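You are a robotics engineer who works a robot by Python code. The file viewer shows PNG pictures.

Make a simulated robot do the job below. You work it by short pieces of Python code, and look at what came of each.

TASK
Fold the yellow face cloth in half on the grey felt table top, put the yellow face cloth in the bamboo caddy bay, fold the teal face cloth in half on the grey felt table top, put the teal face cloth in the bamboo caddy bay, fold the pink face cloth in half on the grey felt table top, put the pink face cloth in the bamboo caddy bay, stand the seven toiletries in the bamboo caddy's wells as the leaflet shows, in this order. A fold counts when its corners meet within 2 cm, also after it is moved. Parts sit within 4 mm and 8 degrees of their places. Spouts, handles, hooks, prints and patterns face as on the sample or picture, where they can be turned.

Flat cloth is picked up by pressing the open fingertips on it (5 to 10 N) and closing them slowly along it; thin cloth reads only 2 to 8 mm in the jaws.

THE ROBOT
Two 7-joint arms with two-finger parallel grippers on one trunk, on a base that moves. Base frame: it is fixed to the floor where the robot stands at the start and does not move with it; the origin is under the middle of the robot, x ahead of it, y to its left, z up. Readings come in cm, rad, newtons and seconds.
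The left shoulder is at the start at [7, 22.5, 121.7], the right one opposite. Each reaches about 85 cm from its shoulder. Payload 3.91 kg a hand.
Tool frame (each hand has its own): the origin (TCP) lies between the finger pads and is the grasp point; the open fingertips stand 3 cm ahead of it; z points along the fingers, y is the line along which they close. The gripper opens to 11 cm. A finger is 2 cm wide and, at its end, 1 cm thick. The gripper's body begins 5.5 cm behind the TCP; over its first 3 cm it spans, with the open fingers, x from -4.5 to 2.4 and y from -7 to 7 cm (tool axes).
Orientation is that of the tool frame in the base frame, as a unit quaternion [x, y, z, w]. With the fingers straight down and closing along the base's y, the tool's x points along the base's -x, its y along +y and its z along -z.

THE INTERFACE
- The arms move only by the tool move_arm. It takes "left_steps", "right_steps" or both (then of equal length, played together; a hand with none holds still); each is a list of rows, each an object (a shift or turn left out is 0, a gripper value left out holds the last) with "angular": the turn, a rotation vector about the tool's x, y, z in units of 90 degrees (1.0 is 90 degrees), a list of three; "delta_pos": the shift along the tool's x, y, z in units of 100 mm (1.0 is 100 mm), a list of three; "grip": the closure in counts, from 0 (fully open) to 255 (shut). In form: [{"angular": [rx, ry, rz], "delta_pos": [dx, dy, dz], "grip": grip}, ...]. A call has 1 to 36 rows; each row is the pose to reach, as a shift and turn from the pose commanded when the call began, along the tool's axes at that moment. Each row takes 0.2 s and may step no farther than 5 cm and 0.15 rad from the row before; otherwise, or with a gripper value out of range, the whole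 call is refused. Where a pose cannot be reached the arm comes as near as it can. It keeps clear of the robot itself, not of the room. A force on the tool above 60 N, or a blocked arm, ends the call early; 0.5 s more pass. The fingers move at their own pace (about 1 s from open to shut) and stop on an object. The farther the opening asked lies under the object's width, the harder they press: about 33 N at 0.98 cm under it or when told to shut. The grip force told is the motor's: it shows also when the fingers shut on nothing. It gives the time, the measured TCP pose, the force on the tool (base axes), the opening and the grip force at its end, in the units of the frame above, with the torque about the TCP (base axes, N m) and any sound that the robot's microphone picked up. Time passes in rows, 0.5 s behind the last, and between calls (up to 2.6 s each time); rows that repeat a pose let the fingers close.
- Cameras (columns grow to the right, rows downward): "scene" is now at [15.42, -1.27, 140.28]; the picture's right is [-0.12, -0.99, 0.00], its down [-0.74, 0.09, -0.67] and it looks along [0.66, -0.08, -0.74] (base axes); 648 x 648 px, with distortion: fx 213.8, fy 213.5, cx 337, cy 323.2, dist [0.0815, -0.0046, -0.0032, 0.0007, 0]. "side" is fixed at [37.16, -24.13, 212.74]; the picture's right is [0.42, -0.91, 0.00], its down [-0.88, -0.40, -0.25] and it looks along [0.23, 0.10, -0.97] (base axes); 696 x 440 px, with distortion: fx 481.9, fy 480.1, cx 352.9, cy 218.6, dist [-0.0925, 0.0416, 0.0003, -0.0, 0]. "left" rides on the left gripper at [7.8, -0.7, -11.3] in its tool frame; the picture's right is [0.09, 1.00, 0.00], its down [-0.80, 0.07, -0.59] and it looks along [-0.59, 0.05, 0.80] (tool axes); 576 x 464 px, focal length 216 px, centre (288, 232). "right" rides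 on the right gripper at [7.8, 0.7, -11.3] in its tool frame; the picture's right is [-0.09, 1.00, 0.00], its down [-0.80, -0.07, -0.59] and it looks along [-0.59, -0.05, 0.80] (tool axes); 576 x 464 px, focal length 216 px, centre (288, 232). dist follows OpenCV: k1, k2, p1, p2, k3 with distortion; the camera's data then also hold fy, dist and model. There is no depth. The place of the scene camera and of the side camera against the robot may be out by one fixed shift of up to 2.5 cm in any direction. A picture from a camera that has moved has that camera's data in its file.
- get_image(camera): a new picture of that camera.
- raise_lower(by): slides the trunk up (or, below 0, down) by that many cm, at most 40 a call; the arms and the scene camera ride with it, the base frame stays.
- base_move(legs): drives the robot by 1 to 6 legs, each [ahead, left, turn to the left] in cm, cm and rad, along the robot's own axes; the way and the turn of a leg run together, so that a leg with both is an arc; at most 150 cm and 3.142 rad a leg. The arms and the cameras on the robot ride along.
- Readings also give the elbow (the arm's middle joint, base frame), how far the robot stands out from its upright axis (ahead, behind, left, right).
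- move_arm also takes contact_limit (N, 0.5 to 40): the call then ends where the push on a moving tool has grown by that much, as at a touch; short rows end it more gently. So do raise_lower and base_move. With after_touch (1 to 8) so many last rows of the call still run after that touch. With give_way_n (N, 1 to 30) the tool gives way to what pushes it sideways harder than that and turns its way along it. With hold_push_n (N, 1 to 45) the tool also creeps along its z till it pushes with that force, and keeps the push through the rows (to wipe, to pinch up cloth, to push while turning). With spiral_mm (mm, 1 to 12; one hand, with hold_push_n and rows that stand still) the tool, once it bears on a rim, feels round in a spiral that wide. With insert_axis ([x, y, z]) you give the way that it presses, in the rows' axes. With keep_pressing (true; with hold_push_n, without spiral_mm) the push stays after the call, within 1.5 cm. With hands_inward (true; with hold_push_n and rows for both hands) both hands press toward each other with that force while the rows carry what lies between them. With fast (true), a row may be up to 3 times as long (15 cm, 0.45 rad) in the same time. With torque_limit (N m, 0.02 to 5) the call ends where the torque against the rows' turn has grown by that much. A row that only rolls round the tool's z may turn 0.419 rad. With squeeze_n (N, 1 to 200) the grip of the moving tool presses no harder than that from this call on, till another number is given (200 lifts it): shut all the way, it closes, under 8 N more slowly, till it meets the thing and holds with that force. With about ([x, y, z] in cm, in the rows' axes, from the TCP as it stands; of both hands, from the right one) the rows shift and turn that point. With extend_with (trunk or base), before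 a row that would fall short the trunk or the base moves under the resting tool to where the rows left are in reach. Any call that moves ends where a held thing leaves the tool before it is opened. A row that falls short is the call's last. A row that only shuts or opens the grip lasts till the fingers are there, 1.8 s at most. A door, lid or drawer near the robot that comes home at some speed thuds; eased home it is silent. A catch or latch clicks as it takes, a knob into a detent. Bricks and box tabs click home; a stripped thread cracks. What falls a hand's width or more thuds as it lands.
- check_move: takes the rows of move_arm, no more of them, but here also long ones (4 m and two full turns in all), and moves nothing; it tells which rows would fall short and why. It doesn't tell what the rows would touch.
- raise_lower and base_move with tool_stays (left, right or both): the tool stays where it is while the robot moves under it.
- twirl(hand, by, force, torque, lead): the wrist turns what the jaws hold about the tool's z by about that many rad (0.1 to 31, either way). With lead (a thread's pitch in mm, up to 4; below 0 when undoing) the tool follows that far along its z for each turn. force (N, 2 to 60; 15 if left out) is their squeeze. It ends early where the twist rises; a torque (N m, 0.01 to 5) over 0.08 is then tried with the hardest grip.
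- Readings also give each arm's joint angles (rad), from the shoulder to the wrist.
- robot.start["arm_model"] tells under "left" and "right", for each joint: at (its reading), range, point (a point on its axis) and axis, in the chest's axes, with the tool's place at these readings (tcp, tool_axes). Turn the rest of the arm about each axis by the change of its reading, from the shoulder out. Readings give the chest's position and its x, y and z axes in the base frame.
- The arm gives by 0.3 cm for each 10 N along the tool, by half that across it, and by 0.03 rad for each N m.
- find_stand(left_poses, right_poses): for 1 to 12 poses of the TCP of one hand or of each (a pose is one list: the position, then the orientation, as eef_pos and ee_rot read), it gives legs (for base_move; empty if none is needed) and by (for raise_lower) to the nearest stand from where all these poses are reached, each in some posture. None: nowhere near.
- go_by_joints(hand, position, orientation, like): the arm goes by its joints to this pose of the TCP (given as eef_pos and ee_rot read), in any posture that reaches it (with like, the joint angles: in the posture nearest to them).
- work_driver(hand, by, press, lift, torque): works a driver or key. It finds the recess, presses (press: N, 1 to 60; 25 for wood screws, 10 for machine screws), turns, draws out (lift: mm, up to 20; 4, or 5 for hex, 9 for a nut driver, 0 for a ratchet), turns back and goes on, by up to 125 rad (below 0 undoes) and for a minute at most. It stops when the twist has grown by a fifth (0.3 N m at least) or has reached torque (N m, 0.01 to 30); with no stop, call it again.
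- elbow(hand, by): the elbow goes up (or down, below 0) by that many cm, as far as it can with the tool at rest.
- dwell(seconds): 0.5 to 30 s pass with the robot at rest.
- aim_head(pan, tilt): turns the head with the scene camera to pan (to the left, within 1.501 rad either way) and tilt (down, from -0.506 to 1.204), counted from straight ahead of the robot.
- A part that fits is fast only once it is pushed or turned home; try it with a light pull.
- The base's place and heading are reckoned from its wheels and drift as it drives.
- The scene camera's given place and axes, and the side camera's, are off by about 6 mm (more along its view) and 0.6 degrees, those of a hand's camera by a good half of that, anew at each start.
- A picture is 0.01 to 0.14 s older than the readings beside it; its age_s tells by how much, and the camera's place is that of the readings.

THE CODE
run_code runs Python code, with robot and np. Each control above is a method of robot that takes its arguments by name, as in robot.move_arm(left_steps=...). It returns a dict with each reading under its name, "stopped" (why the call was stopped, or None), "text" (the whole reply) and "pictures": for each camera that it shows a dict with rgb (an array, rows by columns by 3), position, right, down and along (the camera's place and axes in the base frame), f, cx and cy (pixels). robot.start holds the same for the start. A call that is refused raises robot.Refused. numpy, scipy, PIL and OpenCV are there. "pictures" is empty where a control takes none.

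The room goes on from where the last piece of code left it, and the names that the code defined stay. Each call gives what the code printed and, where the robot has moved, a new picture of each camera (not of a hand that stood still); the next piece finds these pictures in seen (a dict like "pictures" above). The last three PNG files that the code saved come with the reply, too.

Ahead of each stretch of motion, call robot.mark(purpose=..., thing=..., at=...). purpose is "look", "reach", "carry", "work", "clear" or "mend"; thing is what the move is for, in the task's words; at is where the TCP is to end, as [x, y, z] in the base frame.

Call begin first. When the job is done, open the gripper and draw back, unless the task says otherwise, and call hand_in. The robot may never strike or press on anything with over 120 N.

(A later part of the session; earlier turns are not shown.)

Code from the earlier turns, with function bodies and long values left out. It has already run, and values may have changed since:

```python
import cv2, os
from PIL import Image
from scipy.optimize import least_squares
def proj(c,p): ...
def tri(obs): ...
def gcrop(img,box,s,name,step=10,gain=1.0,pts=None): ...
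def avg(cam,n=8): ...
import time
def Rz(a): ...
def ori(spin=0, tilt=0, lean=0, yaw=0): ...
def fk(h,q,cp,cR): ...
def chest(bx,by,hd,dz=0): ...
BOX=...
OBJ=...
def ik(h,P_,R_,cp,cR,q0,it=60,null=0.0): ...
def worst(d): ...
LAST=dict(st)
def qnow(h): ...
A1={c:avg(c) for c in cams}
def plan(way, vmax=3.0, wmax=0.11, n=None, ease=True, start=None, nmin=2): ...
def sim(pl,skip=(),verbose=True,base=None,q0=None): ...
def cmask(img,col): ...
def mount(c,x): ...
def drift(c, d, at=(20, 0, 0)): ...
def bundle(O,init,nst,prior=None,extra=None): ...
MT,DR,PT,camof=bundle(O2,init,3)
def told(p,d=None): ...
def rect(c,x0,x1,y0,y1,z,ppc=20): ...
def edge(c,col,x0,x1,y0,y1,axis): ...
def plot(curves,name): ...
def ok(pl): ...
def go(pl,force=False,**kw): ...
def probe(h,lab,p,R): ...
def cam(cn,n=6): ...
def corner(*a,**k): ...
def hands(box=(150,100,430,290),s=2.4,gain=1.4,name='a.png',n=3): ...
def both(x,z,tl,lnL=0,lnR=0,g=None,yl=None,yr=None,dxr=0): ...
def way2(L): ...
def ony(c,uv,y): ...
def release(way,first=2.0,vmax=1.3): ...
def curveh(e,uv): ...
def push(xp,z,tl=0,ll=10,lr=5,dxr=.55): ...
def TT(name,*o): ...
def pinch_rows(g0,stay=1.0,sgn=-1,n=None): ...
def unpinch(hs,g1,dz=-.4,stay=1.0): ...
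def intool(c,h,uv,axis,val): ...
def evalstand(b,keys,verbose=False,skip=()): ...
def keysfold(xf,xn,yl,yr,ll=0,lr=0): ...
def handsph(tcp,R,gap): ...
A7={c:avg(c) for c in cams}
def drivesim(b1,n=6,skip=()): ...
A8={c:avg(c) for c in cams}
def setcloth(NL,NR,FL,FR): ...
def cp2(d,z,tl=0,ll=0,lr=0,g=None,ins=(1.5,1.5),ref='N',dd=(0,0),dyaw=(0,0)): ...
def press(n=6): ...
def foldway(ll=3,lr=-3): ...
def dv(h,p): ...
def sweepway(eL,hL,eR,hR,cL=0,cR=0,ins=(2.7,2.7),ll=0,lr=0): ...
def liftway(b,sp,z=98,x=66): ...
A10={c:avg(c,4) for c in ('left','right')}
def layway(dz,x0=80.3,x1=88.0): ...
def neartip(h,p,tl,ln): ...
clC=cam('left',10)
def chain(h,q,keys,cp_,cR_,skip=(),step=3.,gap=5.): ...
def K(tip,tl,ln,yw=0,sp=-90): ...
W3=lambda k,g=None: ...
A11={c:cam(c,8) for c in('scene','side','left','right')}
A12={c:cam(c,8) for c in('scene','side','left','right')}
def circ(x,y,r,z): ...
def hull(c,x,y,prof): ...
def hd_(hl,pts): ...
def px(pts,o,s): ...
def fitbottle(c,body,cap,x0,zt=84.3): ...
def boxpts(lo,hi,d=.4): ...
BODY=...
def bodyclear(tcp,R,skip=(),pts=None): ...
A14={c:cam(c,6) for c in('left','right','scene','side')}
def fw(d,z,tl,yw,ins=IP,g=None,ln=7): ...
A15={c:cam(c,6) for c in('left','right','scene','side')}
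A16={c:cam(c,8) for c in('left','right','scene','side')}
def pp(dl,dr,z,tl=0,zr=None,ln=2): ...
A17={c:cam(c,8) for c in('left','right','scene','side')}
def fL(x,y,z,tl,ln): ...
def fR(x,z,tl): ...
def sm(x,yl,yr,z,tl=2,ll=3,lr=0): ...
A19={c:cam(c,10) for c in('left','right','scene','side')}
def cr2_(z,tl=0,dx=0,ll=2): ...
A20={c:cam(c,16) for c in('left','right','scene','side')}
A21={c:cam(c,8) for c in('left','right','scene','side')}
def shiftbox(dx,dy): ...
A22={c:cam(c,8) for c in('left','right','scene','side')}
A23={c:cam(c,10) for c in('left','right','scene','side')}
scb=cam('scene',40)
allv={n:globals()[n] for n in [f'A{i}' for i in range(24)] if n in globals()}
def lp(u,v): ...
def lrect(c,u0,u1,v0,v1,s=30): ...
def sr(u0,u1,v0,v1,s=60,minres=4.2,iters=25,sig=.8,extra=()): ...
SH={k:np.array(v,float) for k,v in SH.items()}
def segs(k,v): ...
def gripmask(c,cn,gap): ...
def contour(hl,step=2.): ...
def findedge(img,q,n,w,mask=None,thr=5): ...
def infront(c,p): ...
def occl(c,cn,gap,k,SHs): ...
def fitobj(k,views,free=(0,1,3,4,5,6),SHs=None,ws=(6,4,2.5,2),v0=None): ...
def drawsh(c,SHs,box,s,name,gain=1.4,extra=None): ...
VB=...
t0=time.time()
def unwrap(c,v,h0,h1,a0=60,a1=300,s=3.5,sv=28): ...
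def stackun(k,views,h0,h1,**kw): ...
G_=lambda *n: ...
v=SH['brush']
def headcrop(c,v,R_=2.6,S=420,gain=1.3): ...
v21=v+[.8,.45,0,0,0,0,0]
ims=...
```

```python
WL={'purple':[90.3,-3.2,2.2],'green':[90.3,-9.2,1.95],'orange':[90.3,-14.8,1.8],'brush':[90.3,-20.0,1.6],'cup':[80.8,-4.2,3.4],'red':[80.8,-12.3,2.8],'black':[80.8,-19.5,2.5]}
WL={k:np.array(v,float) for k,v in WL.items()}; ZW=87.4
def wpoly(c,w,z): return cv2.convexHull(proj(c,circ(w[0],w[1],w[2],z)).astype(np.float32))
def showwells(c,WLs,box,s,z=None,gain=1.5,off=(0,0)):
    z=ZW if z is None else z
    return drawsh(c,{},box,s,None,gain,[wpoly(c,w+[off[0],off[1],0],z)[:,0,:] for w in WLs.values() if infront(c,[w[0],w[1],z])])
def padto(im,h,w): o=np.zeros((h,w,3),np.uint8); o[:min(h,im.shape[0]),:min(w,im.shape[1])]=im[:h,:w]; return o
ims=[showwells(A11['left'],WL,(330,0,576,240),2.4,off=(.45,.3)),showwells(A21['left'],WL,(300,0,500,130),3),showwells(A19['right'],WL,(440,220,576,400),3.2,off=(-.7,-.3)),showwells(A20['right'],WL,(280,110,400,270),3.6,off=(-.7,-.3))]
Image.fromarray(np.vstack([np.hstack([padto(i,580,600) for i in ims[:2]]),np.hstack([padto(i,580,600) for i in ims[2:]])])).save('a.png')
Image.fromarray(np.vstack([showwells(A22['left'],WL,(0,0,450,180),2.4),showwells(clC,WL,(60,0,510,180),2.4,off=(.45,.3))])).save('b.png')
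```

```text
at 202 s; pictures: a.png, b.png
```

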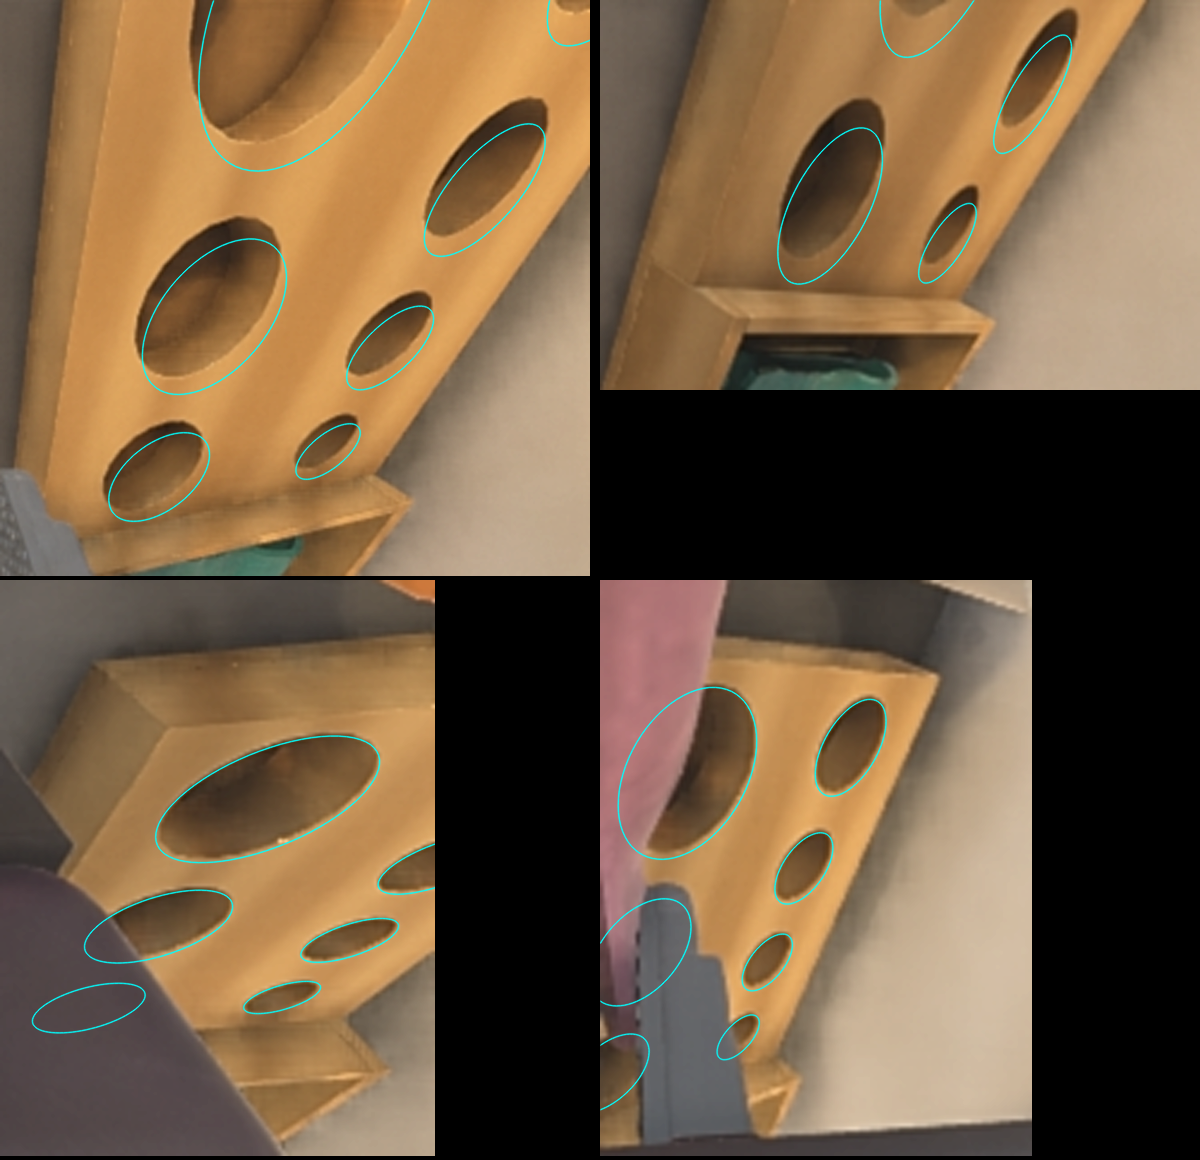

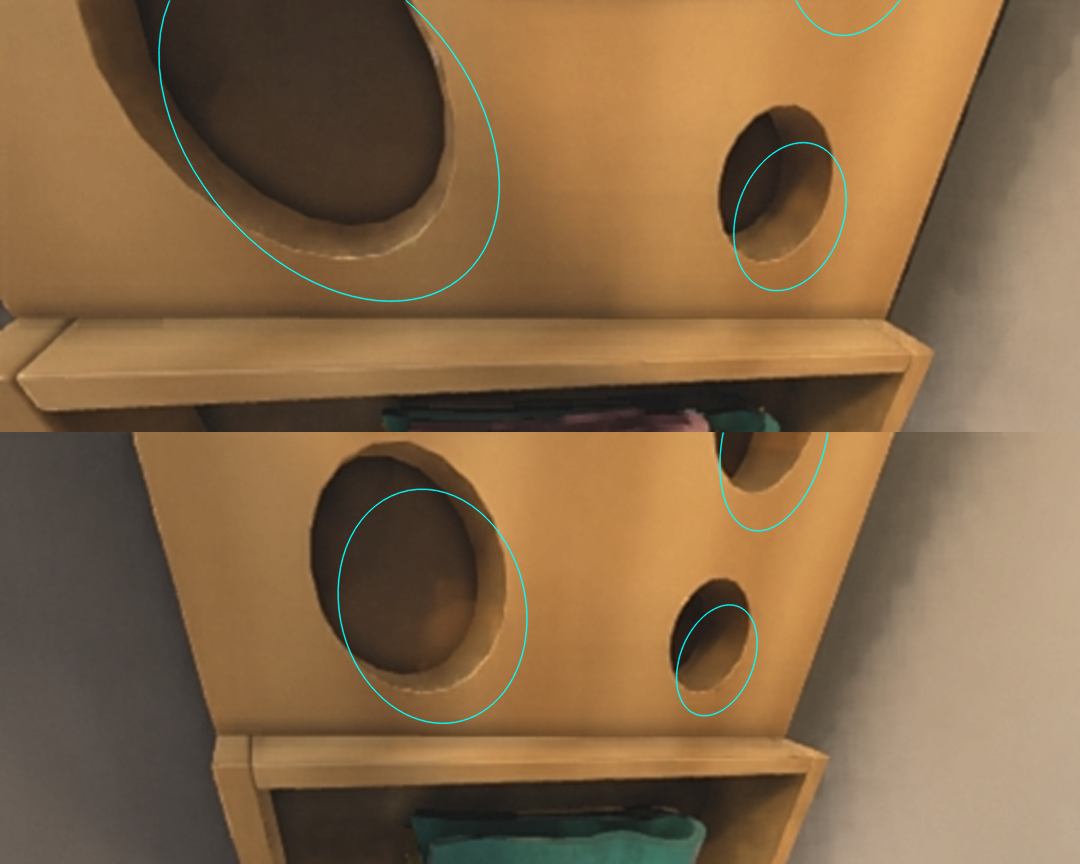

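```python
for k in WL: WL[k][:2]+=[-.3,.8]
WC=np.array([85.,-10.])
def xf(w,o):
    w=np.array(w,float).copy(); w[:2]=Rz(o[2])[:2,:2]@(w[:2]-WC)+WC+o[:2]; return w
def wellobs(c,cn,gap,WLs,o,z,w,mask=None,ks=None):
    im=cv2.GaussianBlur(c['rgb'].astype(np.float32),(0,0),.5); m=cv2.dilate(gripmask(c,cn,gap),np.ones((5,5),np.uint8)); out=[]
    f=c['rgb'].astype(int); notwood=~((f[...,0]>f[...,1])&(f[...,1]>f[...,2]*1.12)); m|=cv2.dilate(notwood.astype(np.uint8),np.ones((5,5),np.uint8))
    if mask is not None: m|=mask
    for k,wv in WLs.items():
        if ks and k not in ks: continue
        u=xf(wv,o)
        if not infront(c,[u[0],u[1],z]): continue
        hl=wpoly(c,u,z)
        if np.abs(hl).max()>2000: continue
        q,n=contour(hl); e=findedge(im,q,n,w,m,thr=3.5)
        if len(e)>6: out.append((k,e))
    return out
WV=[(A21['left'],'left',.7,'C'),(A22['left'],'left',.7,'C'),(A23['left'],'left',4.5,'C'),(A11['left'],'left',5.6,'B'),(clC,'left',4.5,'B'),(A7['left'],'left',5.6,'B'),
    (A19['right'],'right',5.9,'P'),(A16['right'],'right',5.4,'P'),(A20['right'],'right',.8,'P'),(A8['left'],'left',5.6,'T'),(A8['right'],'right',5.6,'T'),(A10['left'],'left',.8,'T')]
OF={'C':np.zeros(3),'B':np.array([.45,.3,0]),'P':np.array([-.4,-1.05,0]),'T':np.array([.3,0,0])}; ks=list(WL); fr=['B','P','T']
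for w in(6,4,2.5,1.8):
    obs=[(c,F,k,e) for c,cn,g,F in WV for k,e in wellobs(c,cn,g,WL,OF[F],ZW,w)]
    def f(x):
        W_=dict(zip(ks,x[:21].reshape(7,3))); O=dict(zip(fr,x[21:30].reshape(3,3))); O['C']=np.zeros(3)
        return np.r_[np.concatenate([hd_(wpoly(c,xf(W_[k],O[F]),x[30]),e[::2]) for c,F,k,e in obs]),x[23:30:3]*3]
    x0=np.r_[np.concatenate([WL[k] for k in ks]),np.concatenate([OF[F] for F in fr]),ZW]
    def jacn(x):
        f0=f(x); return np.stack([(f(x+np.eye(31)[i]*.02)-f0)/.02 for i in range(31)],1)
    s=least_squares(f,x0,jacn,loss='soft_l1',f_scale=.5,max_nfev=8); WL=dict(zip(ks,s.x[:21].reshape(7,3))); OF.update(zip(fr,s.x[21:30].reshape(3,3))); ZW=s.x[30]
    print(np.median(np.abs(s.fun)).round(2),ZW.round(2),OF)
for k in ks: print(k,WL[k],'part r',SH[k][3].round(2))
ims=[showwells(A11['left'],{k:xf(w,OF['B']) for k,w in WL.items()},(330,0,576,240),2.4),showwells(A22['left'],WL,(100,0,400,180),2),showwells(A8['left'],{k:xf(w,OF['T']) for k,w in WL.items()},(330,130,576,330),2.4),showwells(A20['right'],{k:xf(w,OF['P']) for k,w in WL.items()},(280,110,400,270),3.6)]
Image.fromarray(np.vstack([np.hstack([padto(i,580,600) for i in ims[:2]]),np.hstack([padto(i,580,600) for i in ims[2:]])])).save('a.png')
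```

```text
0.57 87.41 {'C': array([0., 0., 0.]), 'B': array([0.4 , 0.33, 0.13]), 'P': array([-0.37, -0.91,  0.  ]), 'T': array([ 0.3 , -0.06, -0.12])}
0.37 87.45 {'C': array([0., 0., 0.]), 'B': array([0.45, 0.35, 0.44]), 'P': array([-0.33, -0.79,  0.03]), 'T': array([ 0.28, -0.08, -0.44])}
0.32 87.46 {'C': array([0., 0., 0.]), 'B': array([0.44, 0.35, 0.5 ]), 'P': array([-0.33, -0.78, -0.19]), 'T': array([ 0.37, -0.1 , -1.72])}
0.28 87.46 {'C': array([0., 0., 0.]), 'B': array([0.46, 0.33, 0.36]), 'P': array([-0.3 , -0.79, -0.34]), 'T': array([ 0.43, -0.12, -2.02])}
purple [89.8  -2.32  2.18] part r 2.06
green [89.74 -8.45  1.85] part r 1.75
orange [ 89.7  -14.11   1.73] part r 1.65
brush [ 89.67 -19.34   1.52] part r 1.39
cup [80.21 -3.51  3.3 ] part r 3.24
red [ 80.23 -11.36   2.72] part r 2.56
black [ 80.15 -18.74   2.42] part r 2.26
at 202 s; pictures: a.png
```

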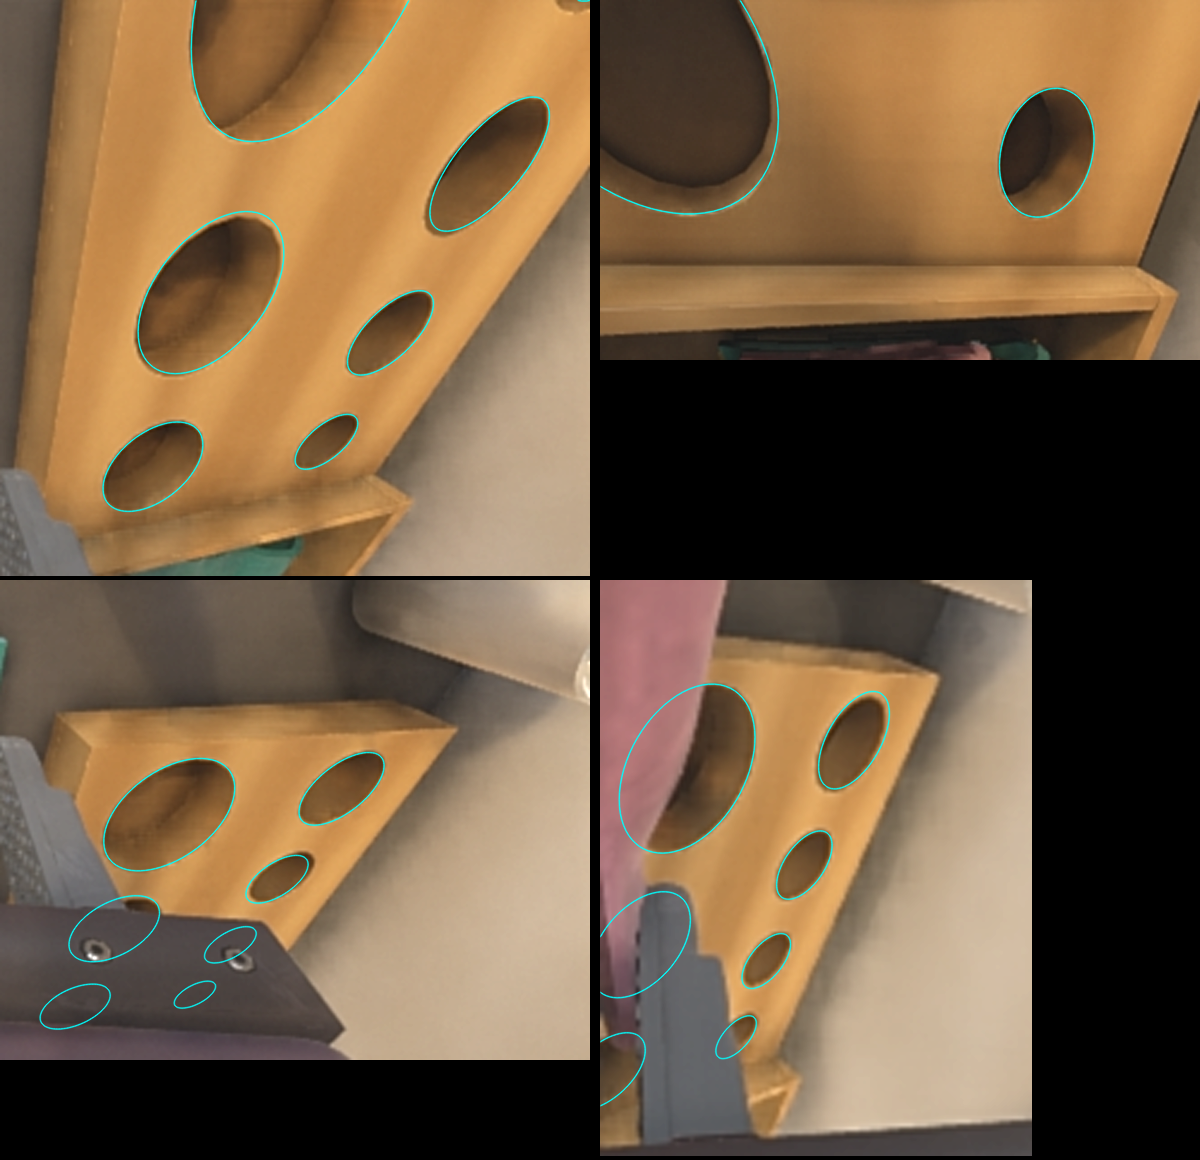

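```python
def zoom(c,box,s,gain):
    gcrop(c['rgb'],box,s,'t.png',10,gain); return np.array(Image.open('t.png'))
z1=zoom(A22['left'],(150,160,200,210),10,3.0); z2=zoom(A23['left'],(115,160,165,210),10,3.0)
z3=zoom(A22['right'],(160,210,210,260),10,2.2); z4=zoom(A23['right'],(135,215,185,265),10,2.2)
Image.fromarray(np.vstack([np.hstack([z1,z2]),np.hstack([z3,z4])])).save('a.png')
gcrop(scb['rgb'],(285,305,375,375),11,'b.png',10,2.2)
```

```text
at 202 s; pictures: t.png, a.png, b.png
```

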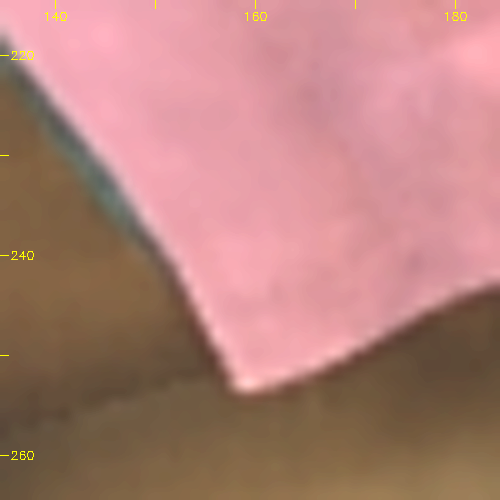

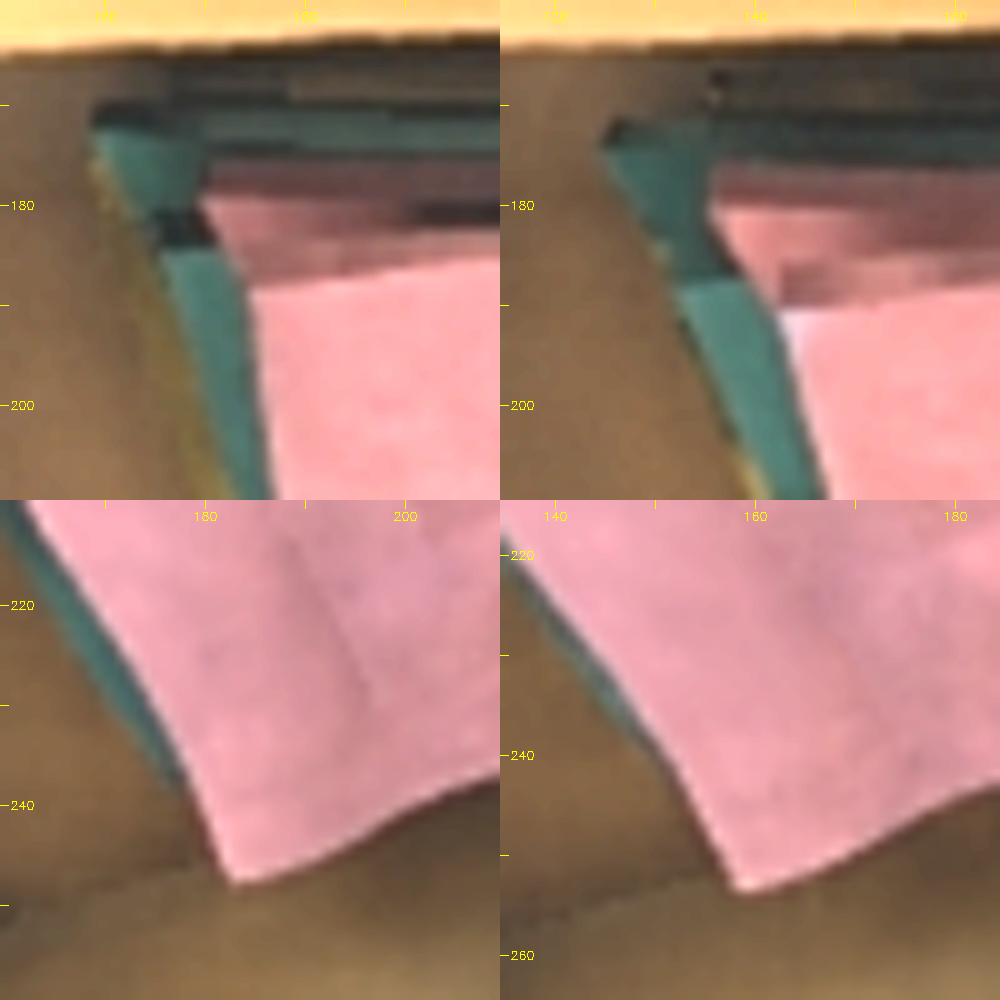

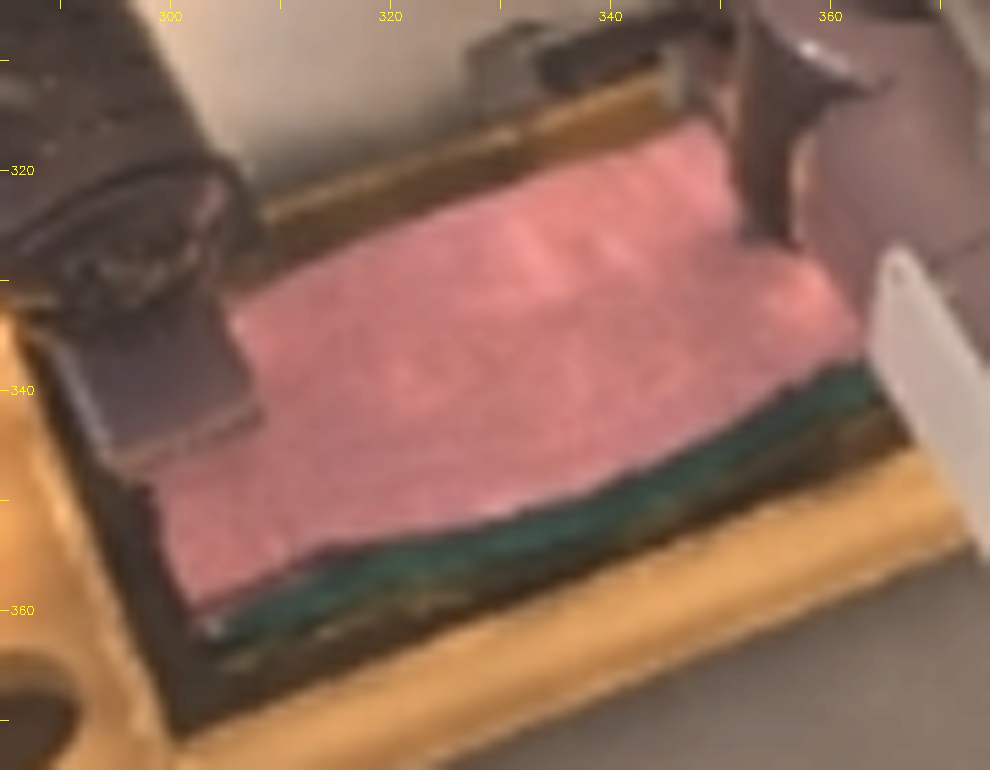

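```python
a_,b_=A22['left'],A23['left']
for k,ua,ub in(('teal low',(158.2,172),(124.3,174)),('teal top',(165,184.3),(132,188)),('pink low',(168.9,178.8),(135.3,179.6)),('pink top',(173.8,188.2),(142.3,190.2))):
    print(k,*tri([(a_,ua),(b_,ub)]))
print('pink top R',*tri([(A22['right'],(182.3,247.8)),(A23['right'],(157.5,253.4))]))
sc_=mount(avg('scene',1),MT['scene'])
print('w scene',tri([(b_,(142.3,190.2)),(scb,(301.6,359.8))]),tri([(b_,(135.3,179.6)),(scb,(302,361.8))]))
```

```text
teal low [ 80.   -24.75  87.22] [0.05, 0.05]
teal top [ 80.24 -25.32  87.76] [0.09, 0.09]
pink low [ 80.5  -25.01  87.55] [0.01, 0.01]
pink top [ 80.61 -25.81  87.37] [0.04, 0.04]
pink top R [ 80.43 -49.77  88.55] [0.02, 0.02]
w scene (array([ 80.83, -24.91,  88.65]), [0.17, 0.17]) (array([ 80.52, -24.79,  87.78]), [0.1, 0.1])
at 202 s; pictures: none, as the robot has not moved
```

```python
SHP={k:v.copy() for k,v in SH.items()}
def shifted(d): return {k:v+np.r_[d,0,0,0,0,0] for k,v in SHP.items()}
def un2(k,nm,c,cn,gap,d,h0,h1,a0=40,a1=330):
    S_=shifted(d); v,obs,e=fitobj(k,[(c,cn,gap)],free=(0,1),SHs=S_,ws=(3,2,1.5))
    im=unwrap(c,v,h0,h1,a0,a1,s=4,sv=22); cv2.putText(im,f'{nm} {e} {(v-S_[k])[:2].round(2)}',(2,im.shape[0]-4),0,.4,(0,255,255),1); return im
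def vw(n):
    cn={'l':'left','r':'right','s':'scene','d':'side'}[n[-1]]; i=int(n[1:-1]); c=allv[n[:-1]][cn]
    d=(0,0) if 12<=i<=20 else (.3,.8) if i>=21 else (.75,1.1) if i in(6,7,11) else (.7,.7)
    if cn=='side': d=(1.2,.9)
    return n,c,cn,3,d
def stk(k,ns,h0,h1):
    o=[]
    for n in ns:
        try: o.append(un2(k,*vw(n),h0,h1))
        except Exception as e: print(k,n,'fail')
    return np.vstack(o)
Image.fromarray(np.vstack([stk('purple',['A12l','A16l','A19l','A20l','A11s','A21d'],3.2,5.8),stk('green',['A12l','A14l','A20l','A11s','A21s','A21d'],2.9,5.5)])).save('a.png')
Image.fromarray(np.vstack([stk('orange',['A12r','A15r','A16r','A19r','A21s','A21d'],3.2,5.8),stk('red',['A12r','A14r','A16l','A18l','A20l','A21s'],1.6,4.2)])).save('b.png')
Image.fromarray(np.vstack([stk('black',['A12r','A16l','A19l','A20l','A21s','A15s'],3.2,5.8)])).save('c.png')
```

```text
at 202 s; pictures: a.png, b.png, c.png
```

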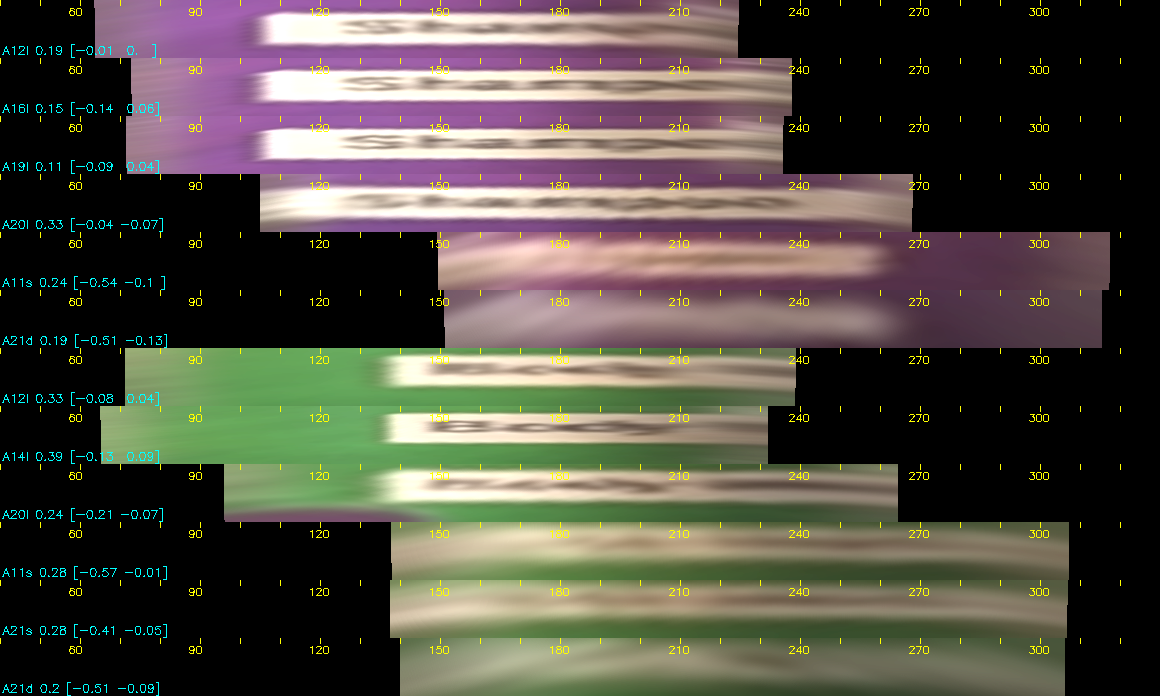

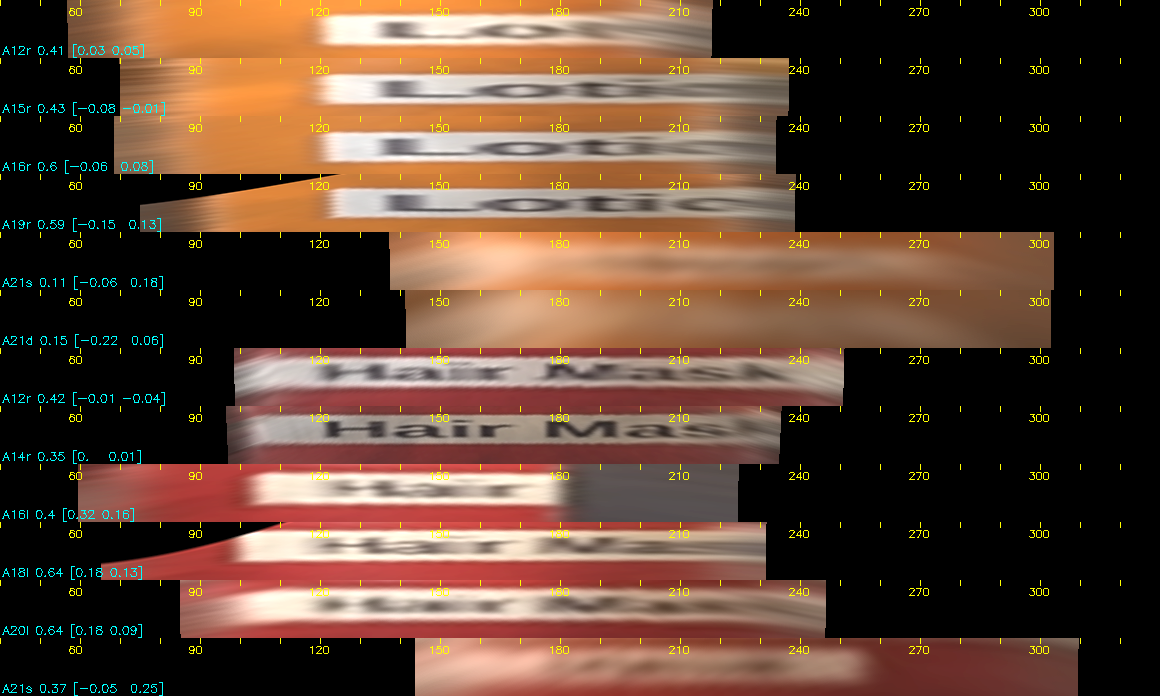

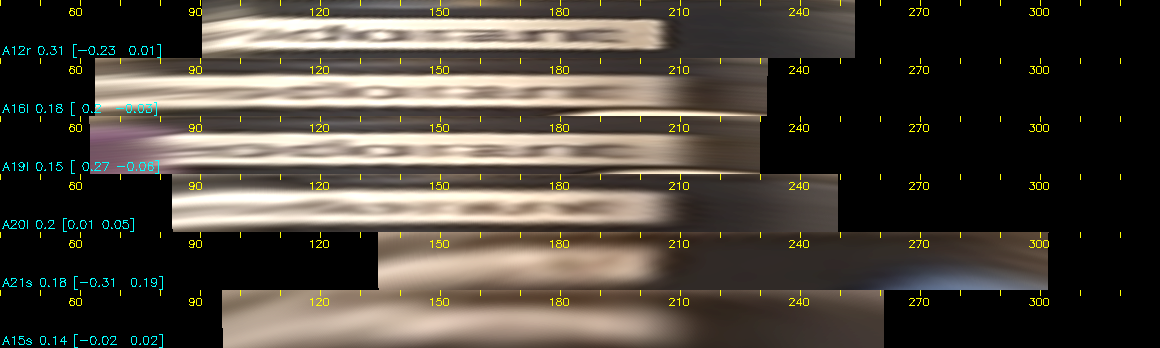

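```python
AZ={'purple':183.3,'green':214.8,'orange':199.3,'red':178.3,'black':128.8}
SH={k:v+np.r_[.3,.8,0,0,0,0,0] for k,v in SHP.items()}
print(scb['position'],LAST['head pan, tilt'])
hd0=np.degrees(LAST['robot x, y, heading'][2])
def headcam(pan,tilt):
    c=dict(scb); a=np.radians(hd0)+pan; al=np.array([np.cos(a)*np.cos(tilt),np.sin(a)*np.cos(tilt),-np.sin(tilt)]); rt=np.array([np.sin(a),-np.cos(a),0]); c.update(along=al,right=rt,down=np.cross(al,rt)); return c
for pan,tilt in((-.122,.836),(.5,1.2),(.8,1.2),(1.0,1.2),(1.15,1.2),(1.0,1.0),(.9,.8),(1.05,.8),(.2,-.2),(.2,-.3),(.8,-.1),(.9,-.2)):
    c=headcam(pan,tilt); s=f'{pan} {tilt}: '
    for u,v in((31.7,7.4),(19,9),(10,7),(32,21),(20,19)):
        uv=proj(c,[lp(u,v),lp(u+.1,v),lp(u,v+.1)]); J=np.linalg.inv((uv[1:]-uv[0]).T*10); s+=f' {uv[0].round()} u{1/np.linalg.norm(J[0]):.1f} v{1/np.linalg.norm(J[1]):.1f} |'
    print(s,proj(c,[[85,-10,88],[80,25,88]]).round().tolist())
```

```text
[ 39.81 -19.42 150.97] [-0.122, 0.836]
-0.122 0.836:  [291. 253.] u4.9 v5.3 | [221. 258.] u5.9 v6.0 | [169. 281.] u6.8 v6.3 | [270. 172.] u5.6 v7.1 | [202. 194.] u6.5 v7.4 | [[252.0, 368.0], [108.0, 440.0]]
0.5 1.2:  [439. 148.] u6.5 v9.1 | [360. 126.] u6.4 v9.5 | [305. 137.] u5.9 v8.5 | [501. -29.] u9.4 v18.9 | [384.   4.] u8.3 v16.2 | [[333.0, 266.0], [231.0, 261.0]]
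0.8 1.2:  [523. 174.] u7.3 v10.1 | [442. 137.] u6.7 v10.1 | [382. 138.] u5.8 v8.8 | [658.  -9.] u11.1 v21.5 | [506.  14.] u8.9 v17.6 | [[373.0, 270.0], [279.0, 242.0]]
1.0 1.2:  [583. 203.] u8.1 v11.3 | [499. 152.] u7.1 v11.0 | [434. 146.] u6.0 v9.3 | [793.  17.] u13.0 v24.8 | [598.  29.] u9.8 v19.5 | [[399.0, 278.0], [312.0, 236.0]]
1.15 1.2:  [632. 232.] u8.9 v12.5 | [545. 169.] u7.6 v11.9 | [475. 156.] u6.2 v9.9 | [918.  49.] u15.1 v28.3 | [678.  46.] u10.7 v21.6 | [[418.0, 287.0], [336.0, 234.0]]
1.0 1.0:  [559. 259.] u8.0 v8.5 | [476. 219.] u6.3 v7.7 | [420. 214.] u5.2 v6.6 | [691. 132.] u11.0 v14.3 | [539. 139.] u7.8 v11.1 | [[397.0, 322.0], [313.0, 283.0]]
0.9 0.8:  [518. 295.] u7.5 v6.6 | [440. 264.] u5.6 v5.8 | [392. 262.] u4.6 v5.1 | [584. 200.] u8.9 v8.9 | [476. 205.] u6.4 v7.2 | [[385.0, 360.0], [299.0, 329.0]]
1.05 0.8:  [568. 314.] u9.1 v7.5 | [478. 274.] u6.3 v6.3 | [424. 267.] u4.9 v5.4 | [668. 211.] u11.2 v10.5 | [527. 212.] u7.3 v8.0 | [[405.0, 368.0], [321.0, 326.0]]
0.2 -0.2:  [362. 517.] u6.2 v9.1 | [281. 510.] u6.4 v8.8 | [215. 538.] u7.1 v10.0 | [354. 424.] u4.8 v5.2 | [294. 438.] u5.2 v5.8 | [[202.0, 962.0], [-214.0, 1085.0]]
0.2 -0.3:  [365. 566.] u7.0 v11.7 | [275. 557.] u7.2 v11.1 | [197. 593.] u8.0 v13.0 | [355. 453.] u5.1 v6.0 | [291. 469.] u5.6 v6.7 | [[156.0, 1212.0], [1804.0, -1798.0]]
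0.8 -0.1:  [553. 536.] u10.5 v9.8 | [435. 482.] u6.9 v7.4 | [379. 480.] u5.7 v7.0 | [525. 418.] u8.2 v6.3 | [439. 417.] u6.1 v5.6 | [[422.0, 776.0], [234.0, 657.0]]
0.9 -0.2:  [655. 627.] u14.6 v13.5 | [480. 534.] u8.7 v9.2 | [411. 524.] u6.7 v8.3 | [590. 458.] u10.5 v7.9 | [478. 451.] u7.4 v6.6 | [[496.0, 981.0], [250.0, 739.0]]
at 202 s; pictures: none, as the robot has not moved
```

```python
def setobj():
    OBJ.clear()
    for k,v in SH.items():
        OBJ[k]=[v[0],v[1],v[3],v[2],v[2]+(v[4]+.2 if k!='cup' else v[6])]
        if k!='cup': OBJ[k+'^']=[v[0],v[1],v[5] if k!='brush' else 1.2,v[2]+v[4],v[2]+v[6]]
        if k=='brush': OBJ[k+'^^']=[v[0],v[1],.95,v[2]+v[6],v[2]+17.2]
setobj()
BOX['shelf']=([75.0,-40.5,118.0],[100,6.6,121]); BOX['leaf1']=([76.5,-38,120],[100,4.5,126]); BOX['leaf2']=([79.5,-38,126],[100,4.5,150])
BOX['block']=([75.1,-22.6,84.4],[95,.8,87.5])
for k in('bayN','bayF','bayL','bayR'): pass
BOX['pink']=([80.3,-50.2,84.4],[93,-24.8,89.3])
TILT=45
def own(k): return (k,k+'^',k+'^^')
def G(xy,zb,yaw,h,zc=1.5,back=0,t=None):
    R=ori(180,TILT if t is None else t,0,yaw); return (np.array([xy[0],xy[1],zb+h])-(zc+back)*R[:,2],R)
def fingpts(gap):
    o=[]
    for s in(-1,1):
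        o+=[boxpts((-1,min(s*gap/2,s*(gap/2+1.0)),1.3),(1,max(s*gap/2,s*(gap/2+1.0)),3),.33),boxpts((-1.05,min(s*gap/2,s*(gap/2+1.55)),-2),(1.05,max(s*gap/2,s*(gap/2+1.55)),1.4),.33),boxpts((-1.2,min(s*gap/2,s*(gap/2+1.9)),-5.5),(1.2,max(s*gap/2,s*(gap/2+1.9)),-2),.4)]
    return np.vstack(o)
def cylpts(v):
    zs=np.r_[np.arange(0,v[4],.8),v[4]]; P_=[circ(v[0],v[1],v[3],v[2]+z)[::4] for z in zs]+[circ(v[0],v[1],v[5],v[2]+v[6])[::4]]; return np.vstack(P_)
def fine(pl,h='left',skip=(),held=None,n=4,hskip=()):
    g=LAST[h+'_finger_gap']; best={}
    for p,R,gg in pl[h][2]:
        g=g if gg is None else gg
        for nm,pts,sk in(('b:',BODY,()if held is None else skip),('f:',fingpts(g),skip))+((('h:',held,tuple(skip)+tuple(hskip)),) if held is not None else ()):
            for k,v in bodyclear(p,R,sk,pts).items(): best[nm+k]=min(best.get(nm+k,99),v)
    o=sorted(best.items(),key=lambda kv:kv[1]); print([(k,round(float(v),2)) for k,v in o[:n]]); return o[0][1]
GR={'green':dict(h=6.9,yp=20),'purple':dict(h=8.4,yp=-3),'orange':dict(h=5.6,yp=28),'brush':dict(h=7.0,yp=-5)}
v=SH['green']; pre=G(v[:2],v[2],20,6.9,back=6.5)
way={'left':[W3(K([88.4,-26.5,92],27,7)),W3(K([81,-23.5,95.5],38,5,0,-100)),W3(K([74,-10,100],45,0,0,-135)),W3(K([73,7,102.5],45,0,10,-172)),W3(K([78.5,21,101.5],45,0,19,-180),6.5),W3(pre,6.5)],
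     'right':[W3(K([88.3,-48.2,92],26,7)),W3(K([81,-47,95],32,9)),W3(K([73,-45.5,95.3],31,9)),W3(K([69,-44.6,94.8],29,9)),W3(K([67,-44.2,94.3],28,9)),W3(K([66.5,-44,94],28,9))]}
pl=plan(way,vmax=3.4,wmax=.125); qq=sim(pl,skip=('pink',)); fine(pl,skip=('pink',)); print(ok(pl))
```

```text
left 24 rows; ik err 8.3 margin 0.02 q [-0.49  0.72  0.46  1.86 -0.45 -0.86 -1.89] [('shelf', 0.5), ('f:black^', 2.0), ('f:bayF', 2.2), ('f:bayL', 2.5)]
right 24 rows; ik err 0.0 margin 0.29 q [-0.17  0.19 -0.29  2.11  0.15 -1.4   1.42] [('shelf', 2.0), ('f:bayF', 2.3), ('f:bayR', 3.0), ('brkR', 3.2)]
arms apart 5.3
[('f:black^', 1.75), ('f:bayF', 2.11), ('f:bayL', 2.49), ('b:purple^', 2.63)]
(False, 'left hand would fall short: row 15, 16 (row 15: joint 4 at its end (1 is at the shoulder); short by 1.2 cm and 0.017 rad; another posture of the arm reaches the last pose; with extend_with the robot looks for a place from which the rows are in reach)')
at 202 s; pictures: scene, side
```

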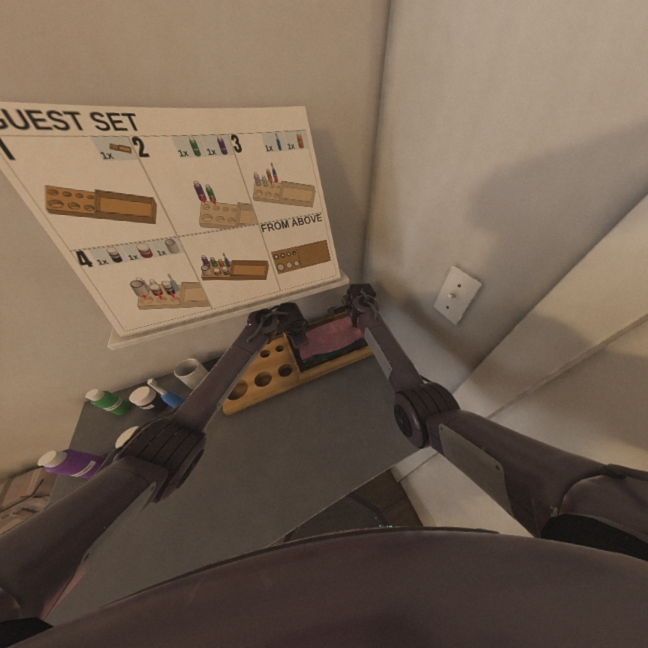

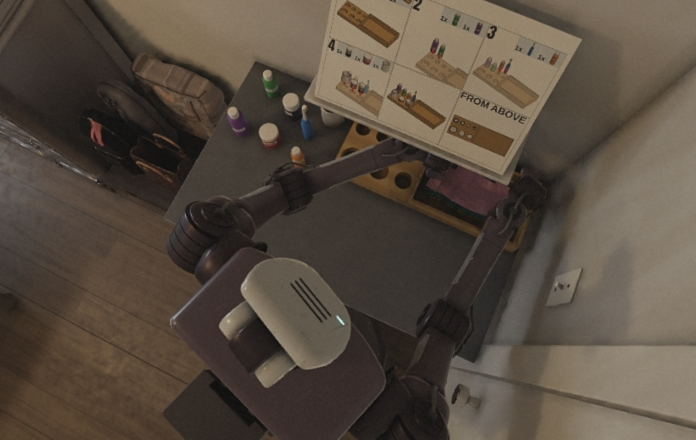

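```python
DY={'green':-35.3,'purple':-3.8,'orange':-19.8,'brush':13,'red':1.2,'black':50.7,'cup':0}
GR={'green':dict(h=6.9,yp=20),'purple':dict(h=8.4,yp=-3),'orange':dict(h=5.6,yp=28),'brush':dict(h=7.0,yp=-5),'red':dict(h=4.8,yp=-3),'black':dict(h=7.0,yp=-35),'cup':dict(h=6.8,yp=0)}
def seqkeys():
    ks=[K([88.4,-26.5,92],27,7),K([81,-23.5,95],38,5,0,-100),K([76,-10,97],45,0,0,-135),K([75,7,98],45,0,10,-172),K([80,20.5,99],45,0,19,-180)]; marks=[]
    for k,g in GR.items():
        v=SH[k]; w=WL[k]; h,yp=g['h'],g['yp']; yq=yp+DY[k]
        ks+=[G(v[:2],84.3,yp,h,back=6),G(v[:2],84.3,yp,h)]
        if k in('green','purple'): ks+=[G(v[:2],93,yp,h),G((75.5,10),94.3,(yp+yq)/2,h),G((78,0),91,yq,h)]
        elif k=='black': ks+=[G(v[:2],91,yp,h),G((78,5),92,-10,h),G((77,-12),93,10,h)]
        else: ks+=[G(v[:2],89,yp,h)]
        ks+=[G(w[:2],88.3,yq,h),G(w[:2],84.9,yq,h),G(w[:2],84.9,yq,h,back=7),G((78,4),90,0,7)]
    return ks
ks=seqkeys(); x,y,hd=LAST['robot x, y, heading']; t0=time.time()
for b in[(x,y,hd0,12),(x,y,hd0,17),(x,y,hd0,21),(x-6,y+2,hd0,12),(x-6,y,hd0,15),(22,-12,-8,14),(22,-14,0,14),(22,-8,-8,18)]:
    c1,c2=chest(*b); q0_,_=ik('left',*K([88.4,-26.5,92],27,7),c1,c2,qnow('left'),null=.3)
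    q,Q,cl_,e=chain('left',q0_,ks,c1,c2,skip=('pink',))
    print(np.round(b,1),'e',round(e,2),'min',Q.min(0),'max',Q.max(0),sorted((round(v,1),k) for k,v in cl_.items())[:3])
print(time.time()-t0)
```

```text
[ 25.8 -13.6 -18.4  12. ] e 0.0 min [-0.2   0.18 -1.68  1.32 -0.96 -1.77 -1.83] max [ 0.82  2.11 -0.53  2.42  0.53  0.2   0.06] [(np.float64(-1.1), 'shelf'), (np.float64(1.0), 'brkL'), (np.float64(1.3), 'leaf1')]
[ 25.8 -13.6 -18.4  17. ] e 0.01 min [ 0.41  0.21 -2.24  1.21 -0.76 -1.68 -1.79] max [ 1.36  1.99 -0.74  2.31  0.52  0.21  0.01] [(np.float64(-2.2), 'shelf'), (np.float64(-0.3), 'leaf1'), (np.float64(0.8), 'brkL')]
[ 25.8 -13.6 -18.4  21. ] e 0.01 min [ 0.53  0.2  -2.25  1.1  -0.42 -1.59 -1.73] max [ 1.23  1.85 -0.83  2.2   0.6   0.21 -0.03] [(np.float64(-2.2), 'shelf'), (np.float64(-0.2), 'leaf1'), (np.float64(1.0), 'brkL')]
[ 19.8 -11.6 -18.4  12. ] e 0.0 min [ 0.06  0.1  -1.39  0.98 -1.01 -1.69 -1.91] max [ 0.93  1.99 -0.63  2.25  0.3   0.21 -0.04] [(np.float64(-0.5), 'shelf'), (np.float64(1.6), 'brkL'), (np.float64(2.0), 'leaf1')]
[ 19.8 -13.6 -18.4  15. ] e 0.0 min [ 0.4   0.15 -1.8   0.98 -1.1  -1.6  -1.79] max [ 1.14  1.9  -0.68  2.19  0.27  0.27 -0.06] [(np.float64(-1.1), 'shelf'), (np.float64(1.4), 'brkL'), (np.float64(1.4), 'leaf1')]
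[ 22 -12  -8  14] e 0.01 min [ 0.56 -0.1  -2.07  0.76 -1.26 -1.59 -1.79] max [ 1.38  1.73 -0.84  2.17  0.13  0.2  -0.02] [(np.float64(-1.5), 'shelf'), (np.float64(0.9), 'leaf1'), (np.float64(1.0), 'brkL')]
[ 22 -14   0  14] e 0.01 min [ 0.79 -0.28 -2.    0.55 -1.12 -1.49 -1.82] max [ 1.36  1.55 -0.89  2.07  0.03  0.27 -0.06] [(np.float64(-1.5), 'shelf'), (np.float64(1.0), 'leaf1'), (np.float64(1.2), 'brkL')]
[22 -8 -8 18] e 0.05 min [ 0.64 -0.38 -1.91  0.29 -0.69 -1.49 -1.8 ] max [ 1.17  1.59 -0.7   2.09  0.22  0.13 -0.4 ] [(np.float64(-1.2), 'shelf'), (np.float64(1.2), 'brkL'), (np.float64(1.2), 'leaf1')]
5.196170091629028
at 202 s; pictures: none, as the robot has not moved
```

```python
def trace(b,ks,q=None):
    c1,c2=chest(*b)
    if q is None: q,_=ik('left',*ks[0],c1,c2,qnow('left'),null=.3)
    for i,kk in enumerate(ks):
        q,Q,cl_,e=chain('left',q,[kk],c1,c2,skip=('pink',)); p=fk('left',q,c1,c2)[2]
        print(i,kk[0].round(1),q,'elb',p[3].round(0),'wr',p[5].round(1),worst(cl_))
trace((x,y,hd0,12),ks[:32])
```

```text
0 [ 87.  -26.2  94.7] [ 0.58  0.18 -0.61  1.32 -0.63 -1.27 -0.03] elb [ 58.   4. 110.] wr [ 78.4 -24.1 111.4] ('shelf', 1.0)
1 [ 79.2 -23.3  97.4] [ 0.52  0.44 -0.89  1.76 -0.56 -1.41  0.06] elb [ 57.  12. 110.] wr [ 67.5 -22.  112.3] ('shelf', 0.6)
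2 [ 73.9 -10.   99.1] [ 0.48  0.9  -0.99  2.18 -0.84 -1.43 -0.1 ] elb [ 56.  24. 116.] wr [ 60.5 -10.  112.6] ('shelf', 4.3)
3 [ 72.9   6.6 100.1] [ 0.68  1.56 -1.4   2.39 -0.3  -1.15 -0.83] elb [ 51.  34. 132.] wr [ 59.7   4.3 113.6] ('shelf', 8.1)
4 [ 78.   19.8 101.1] [ 0.7   1.81 -1.37  2.21 -0.33 -0.82 -0.88] elb [ 46.  35. 138.] wr [ 65.3  15.5 114.6] ('shelf', 8.2)
5 [85.9 25.  96.5] [ 0.7   1.61 -1.36  1.82 -0.28 -0.65 -0.99] elb [ 50.  34. 133.] wr [ 73.3  20.4 109.9] ('shelf', 8.5)
6 [89.9 26.4 92.3] [ 0.69  1.45 -1.37  1.57 -0.23 -0.57 -1.06] elb [ 53.  32. 130.] wr [ 77.2  21.9 105.7] ('purple^', 6.1)
7 [ 89.9  26.4 101. ] [ 0.79  1.61 -1.27  1.74 -0.47 -0.57 -0.98] elb [ 50.  34. 134.] wr [ 77.2  21.9 114.4] ('brush^^', 8.2)
8 [ 74.4  10.  102.3] [ 0.67  1.77 -1.39  2.4  -0.16 -0.87 -1.18] elb [ 47.  35. 137.] wr [ 61.    9.4 115.7] ('shelf', 6.2)
9 [77.   0.3 99. ] [ 0.67  1.48 -1.37  2.25 -0.13 -0.81 -1.46] elb [ 52.  33. 130.] wr [ 64.    3.8 112.4] ('shelf', 7.3)
10 [88.7 -8.2 96.3] [ 0.82  1.01 -1.27  1.78 -0.41 -0.79 -1.41] elb [ 60.  25. 122.] wr [ 75.8  -4.6 109.7] ('shelf', -0.3)
11 [88.7 -8.2 92.9] [ 0.79  0.98 -1.33  1.7  -0.28 -0.76 -1.48] elb [ 60.  24. 121.] wr [ 75.8  -4.6 106.3] ('shelf', 1.0)
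12 [83.9 -6.9 97.8] [ 0.78  1.14 -1.28  1.98 -0.4  -0.86 -1.36] elb [ 58.  27. 124.] wr [ 71.   -3.3 111.2] ('shelf', 1.2)
13 [76.9  4.  98.1] [ 0.64  1.47 -1.36  2.24 -0.15 -0.99 -1.25] elb [ 52.  33. 130.] wr [ 63.5   4.  111.5] ('shelf', 2.4)
14 [71.1 29.7 98. ] [ 0.41  2.02 -1.68  2.04  0.46 -0.19 -1.43] elb [ 44.  34. 144.] wr [ 57.7  30.4 111.4] ('shelf', 8.8)
15 [75.3 29.5 93.8] [ 0.44  1.84 -1.63  1.87  0.38 -0.21 -1.4 ] elb [ 46.  34. 139.] wr [ 61.9  30.2 107.2] ('purple^', 11.9)
16 [ 75.3  29.5 102.5] [ 0.48  2.11 -1.51  2.06  0.23 -0.15 -1.34] elb [ 42.  33. 146.] wr [ 61.9  30.2 115.9] ('purple^', 13.9)
17 [ 74.4  10.1 103.8] [ 0.53  1.88 -1.26  2.42 -0.1  -0.71 -1.26] elb [ 46.  34. 140.] wr [ 61.1  11.3 117.2] ('shelf', 9.7)
18 [ 76.9   0.1 100.5] [ 0.57  1.43 -1.18  2.28 -0.33 -0.98 -1.23] elb [ 53.  32. 129.] wr [ 63.6   1.7 113.9] ('shelf', 6.9)
19 [88.7 -2.2 97.8] [ 0.7   1.13 -1.11  1.85 -0.47 -0.84 -1.32] elb [ 57.  27. 123.] wr [ 75.4  -0.6 111.2] ('shelf', -1.1)
20 [88.7 -2.2 94.4] [ 0.67  1.09 -1.18  1.78 -0.32 -0.82 -1.4 ] elb [ 57.  27. 122.] wr [ 75.4  -0.6 107.8] ('shelf', 0.3)
21 [83.8 -1.6 99.3] [ 0.65  1.24 -1.11  2.05 -0.48 -0.91 -1.23] elb [ 56.  30. 125.] wr [ 70.5   0.  112.7] ('shelf', 0.7)
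22 [76.9  4.  98.1] [ 0.51  1.47 -1.23  2.24 -0.15 -0.99 -1.27] elb [ 52.  33. 130.] wr [ 63.5   4.  111.5] ('shelf', 3.1)
23 [69.4  7.4 95.2] [ 0.4   1.37 -1.35  2.3   0.08 -1.46 -1.06] elb [ 52.  32. 126.] wr [ 57.6   1.1 108.6] ('shelf', 9.5)
24 [73.2  9.4 91. ] [ 0.34  1.31 -1.28  2.1   0.08 -1.32 -1.09] elb [ 52.  31. 125.] wr [ 61.3   3.1 104.4] ('orange^', 12.3)
25 [73.2  9.4 95.7] [-0.2   1.3  -0.53  2.23 -0.33 -1.37 -0.93] elb [ 48.  33. 124.] wr [ 61.3   3.1 109.1] ('shelf', 10.6)
26 [ 88.7 -14.3  95. ] [ 0.68  0.63 -1.07  1.59 -0.39 -1.28 -1.32] elb [ 61.  16. 115.] wr [ 75.4 -16.2 108.4] ('shelf', 2.5)
27 [ 88.7 -14.3  91.6] [ 0.72  0.62 -1.2   1.51 -0.29 -1.22 -1.31] elb [ 61.  15. 115.] wr [ 75.4 -16.2 105. ] ('shelf', 3.6)
28 [ 83.8 -15.   96.5] [ 0.6   0.65 -1.04  1.76 -0.4  -1.41 -1.3 ] elb [ 59.  17. 114.] wr [ 70.5 -16.9 109.9] ('shelf', 3.2)
29 [76.9  4.  98.1] [ 0.33  1.46 -1.04  2.24 -0.15 -0.99 -1.29] elb [ 51.  33. 129.] wr [ 63.5   4.  111.5] ('shelf', 3.6)
30 [77.4 11.6 96.6] [ 0.24  1.68 -1.13  2.17  0.11 -0.67 -1.41] elb [ 49.  34. 135.] wr [ 64.1  12.8 110. ] ('shelf', 8.3)
31 [81.7 11.2 92.4] [ 0.26  1.48 -1.1   1.95  0.04 -0.62 -1.46] elb [ 51.  33. 130.] wr [ 68.3  12.4 105.8] ('orange^', 8.4)
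at 202 s; pictures: none, as the robot has not moved
```

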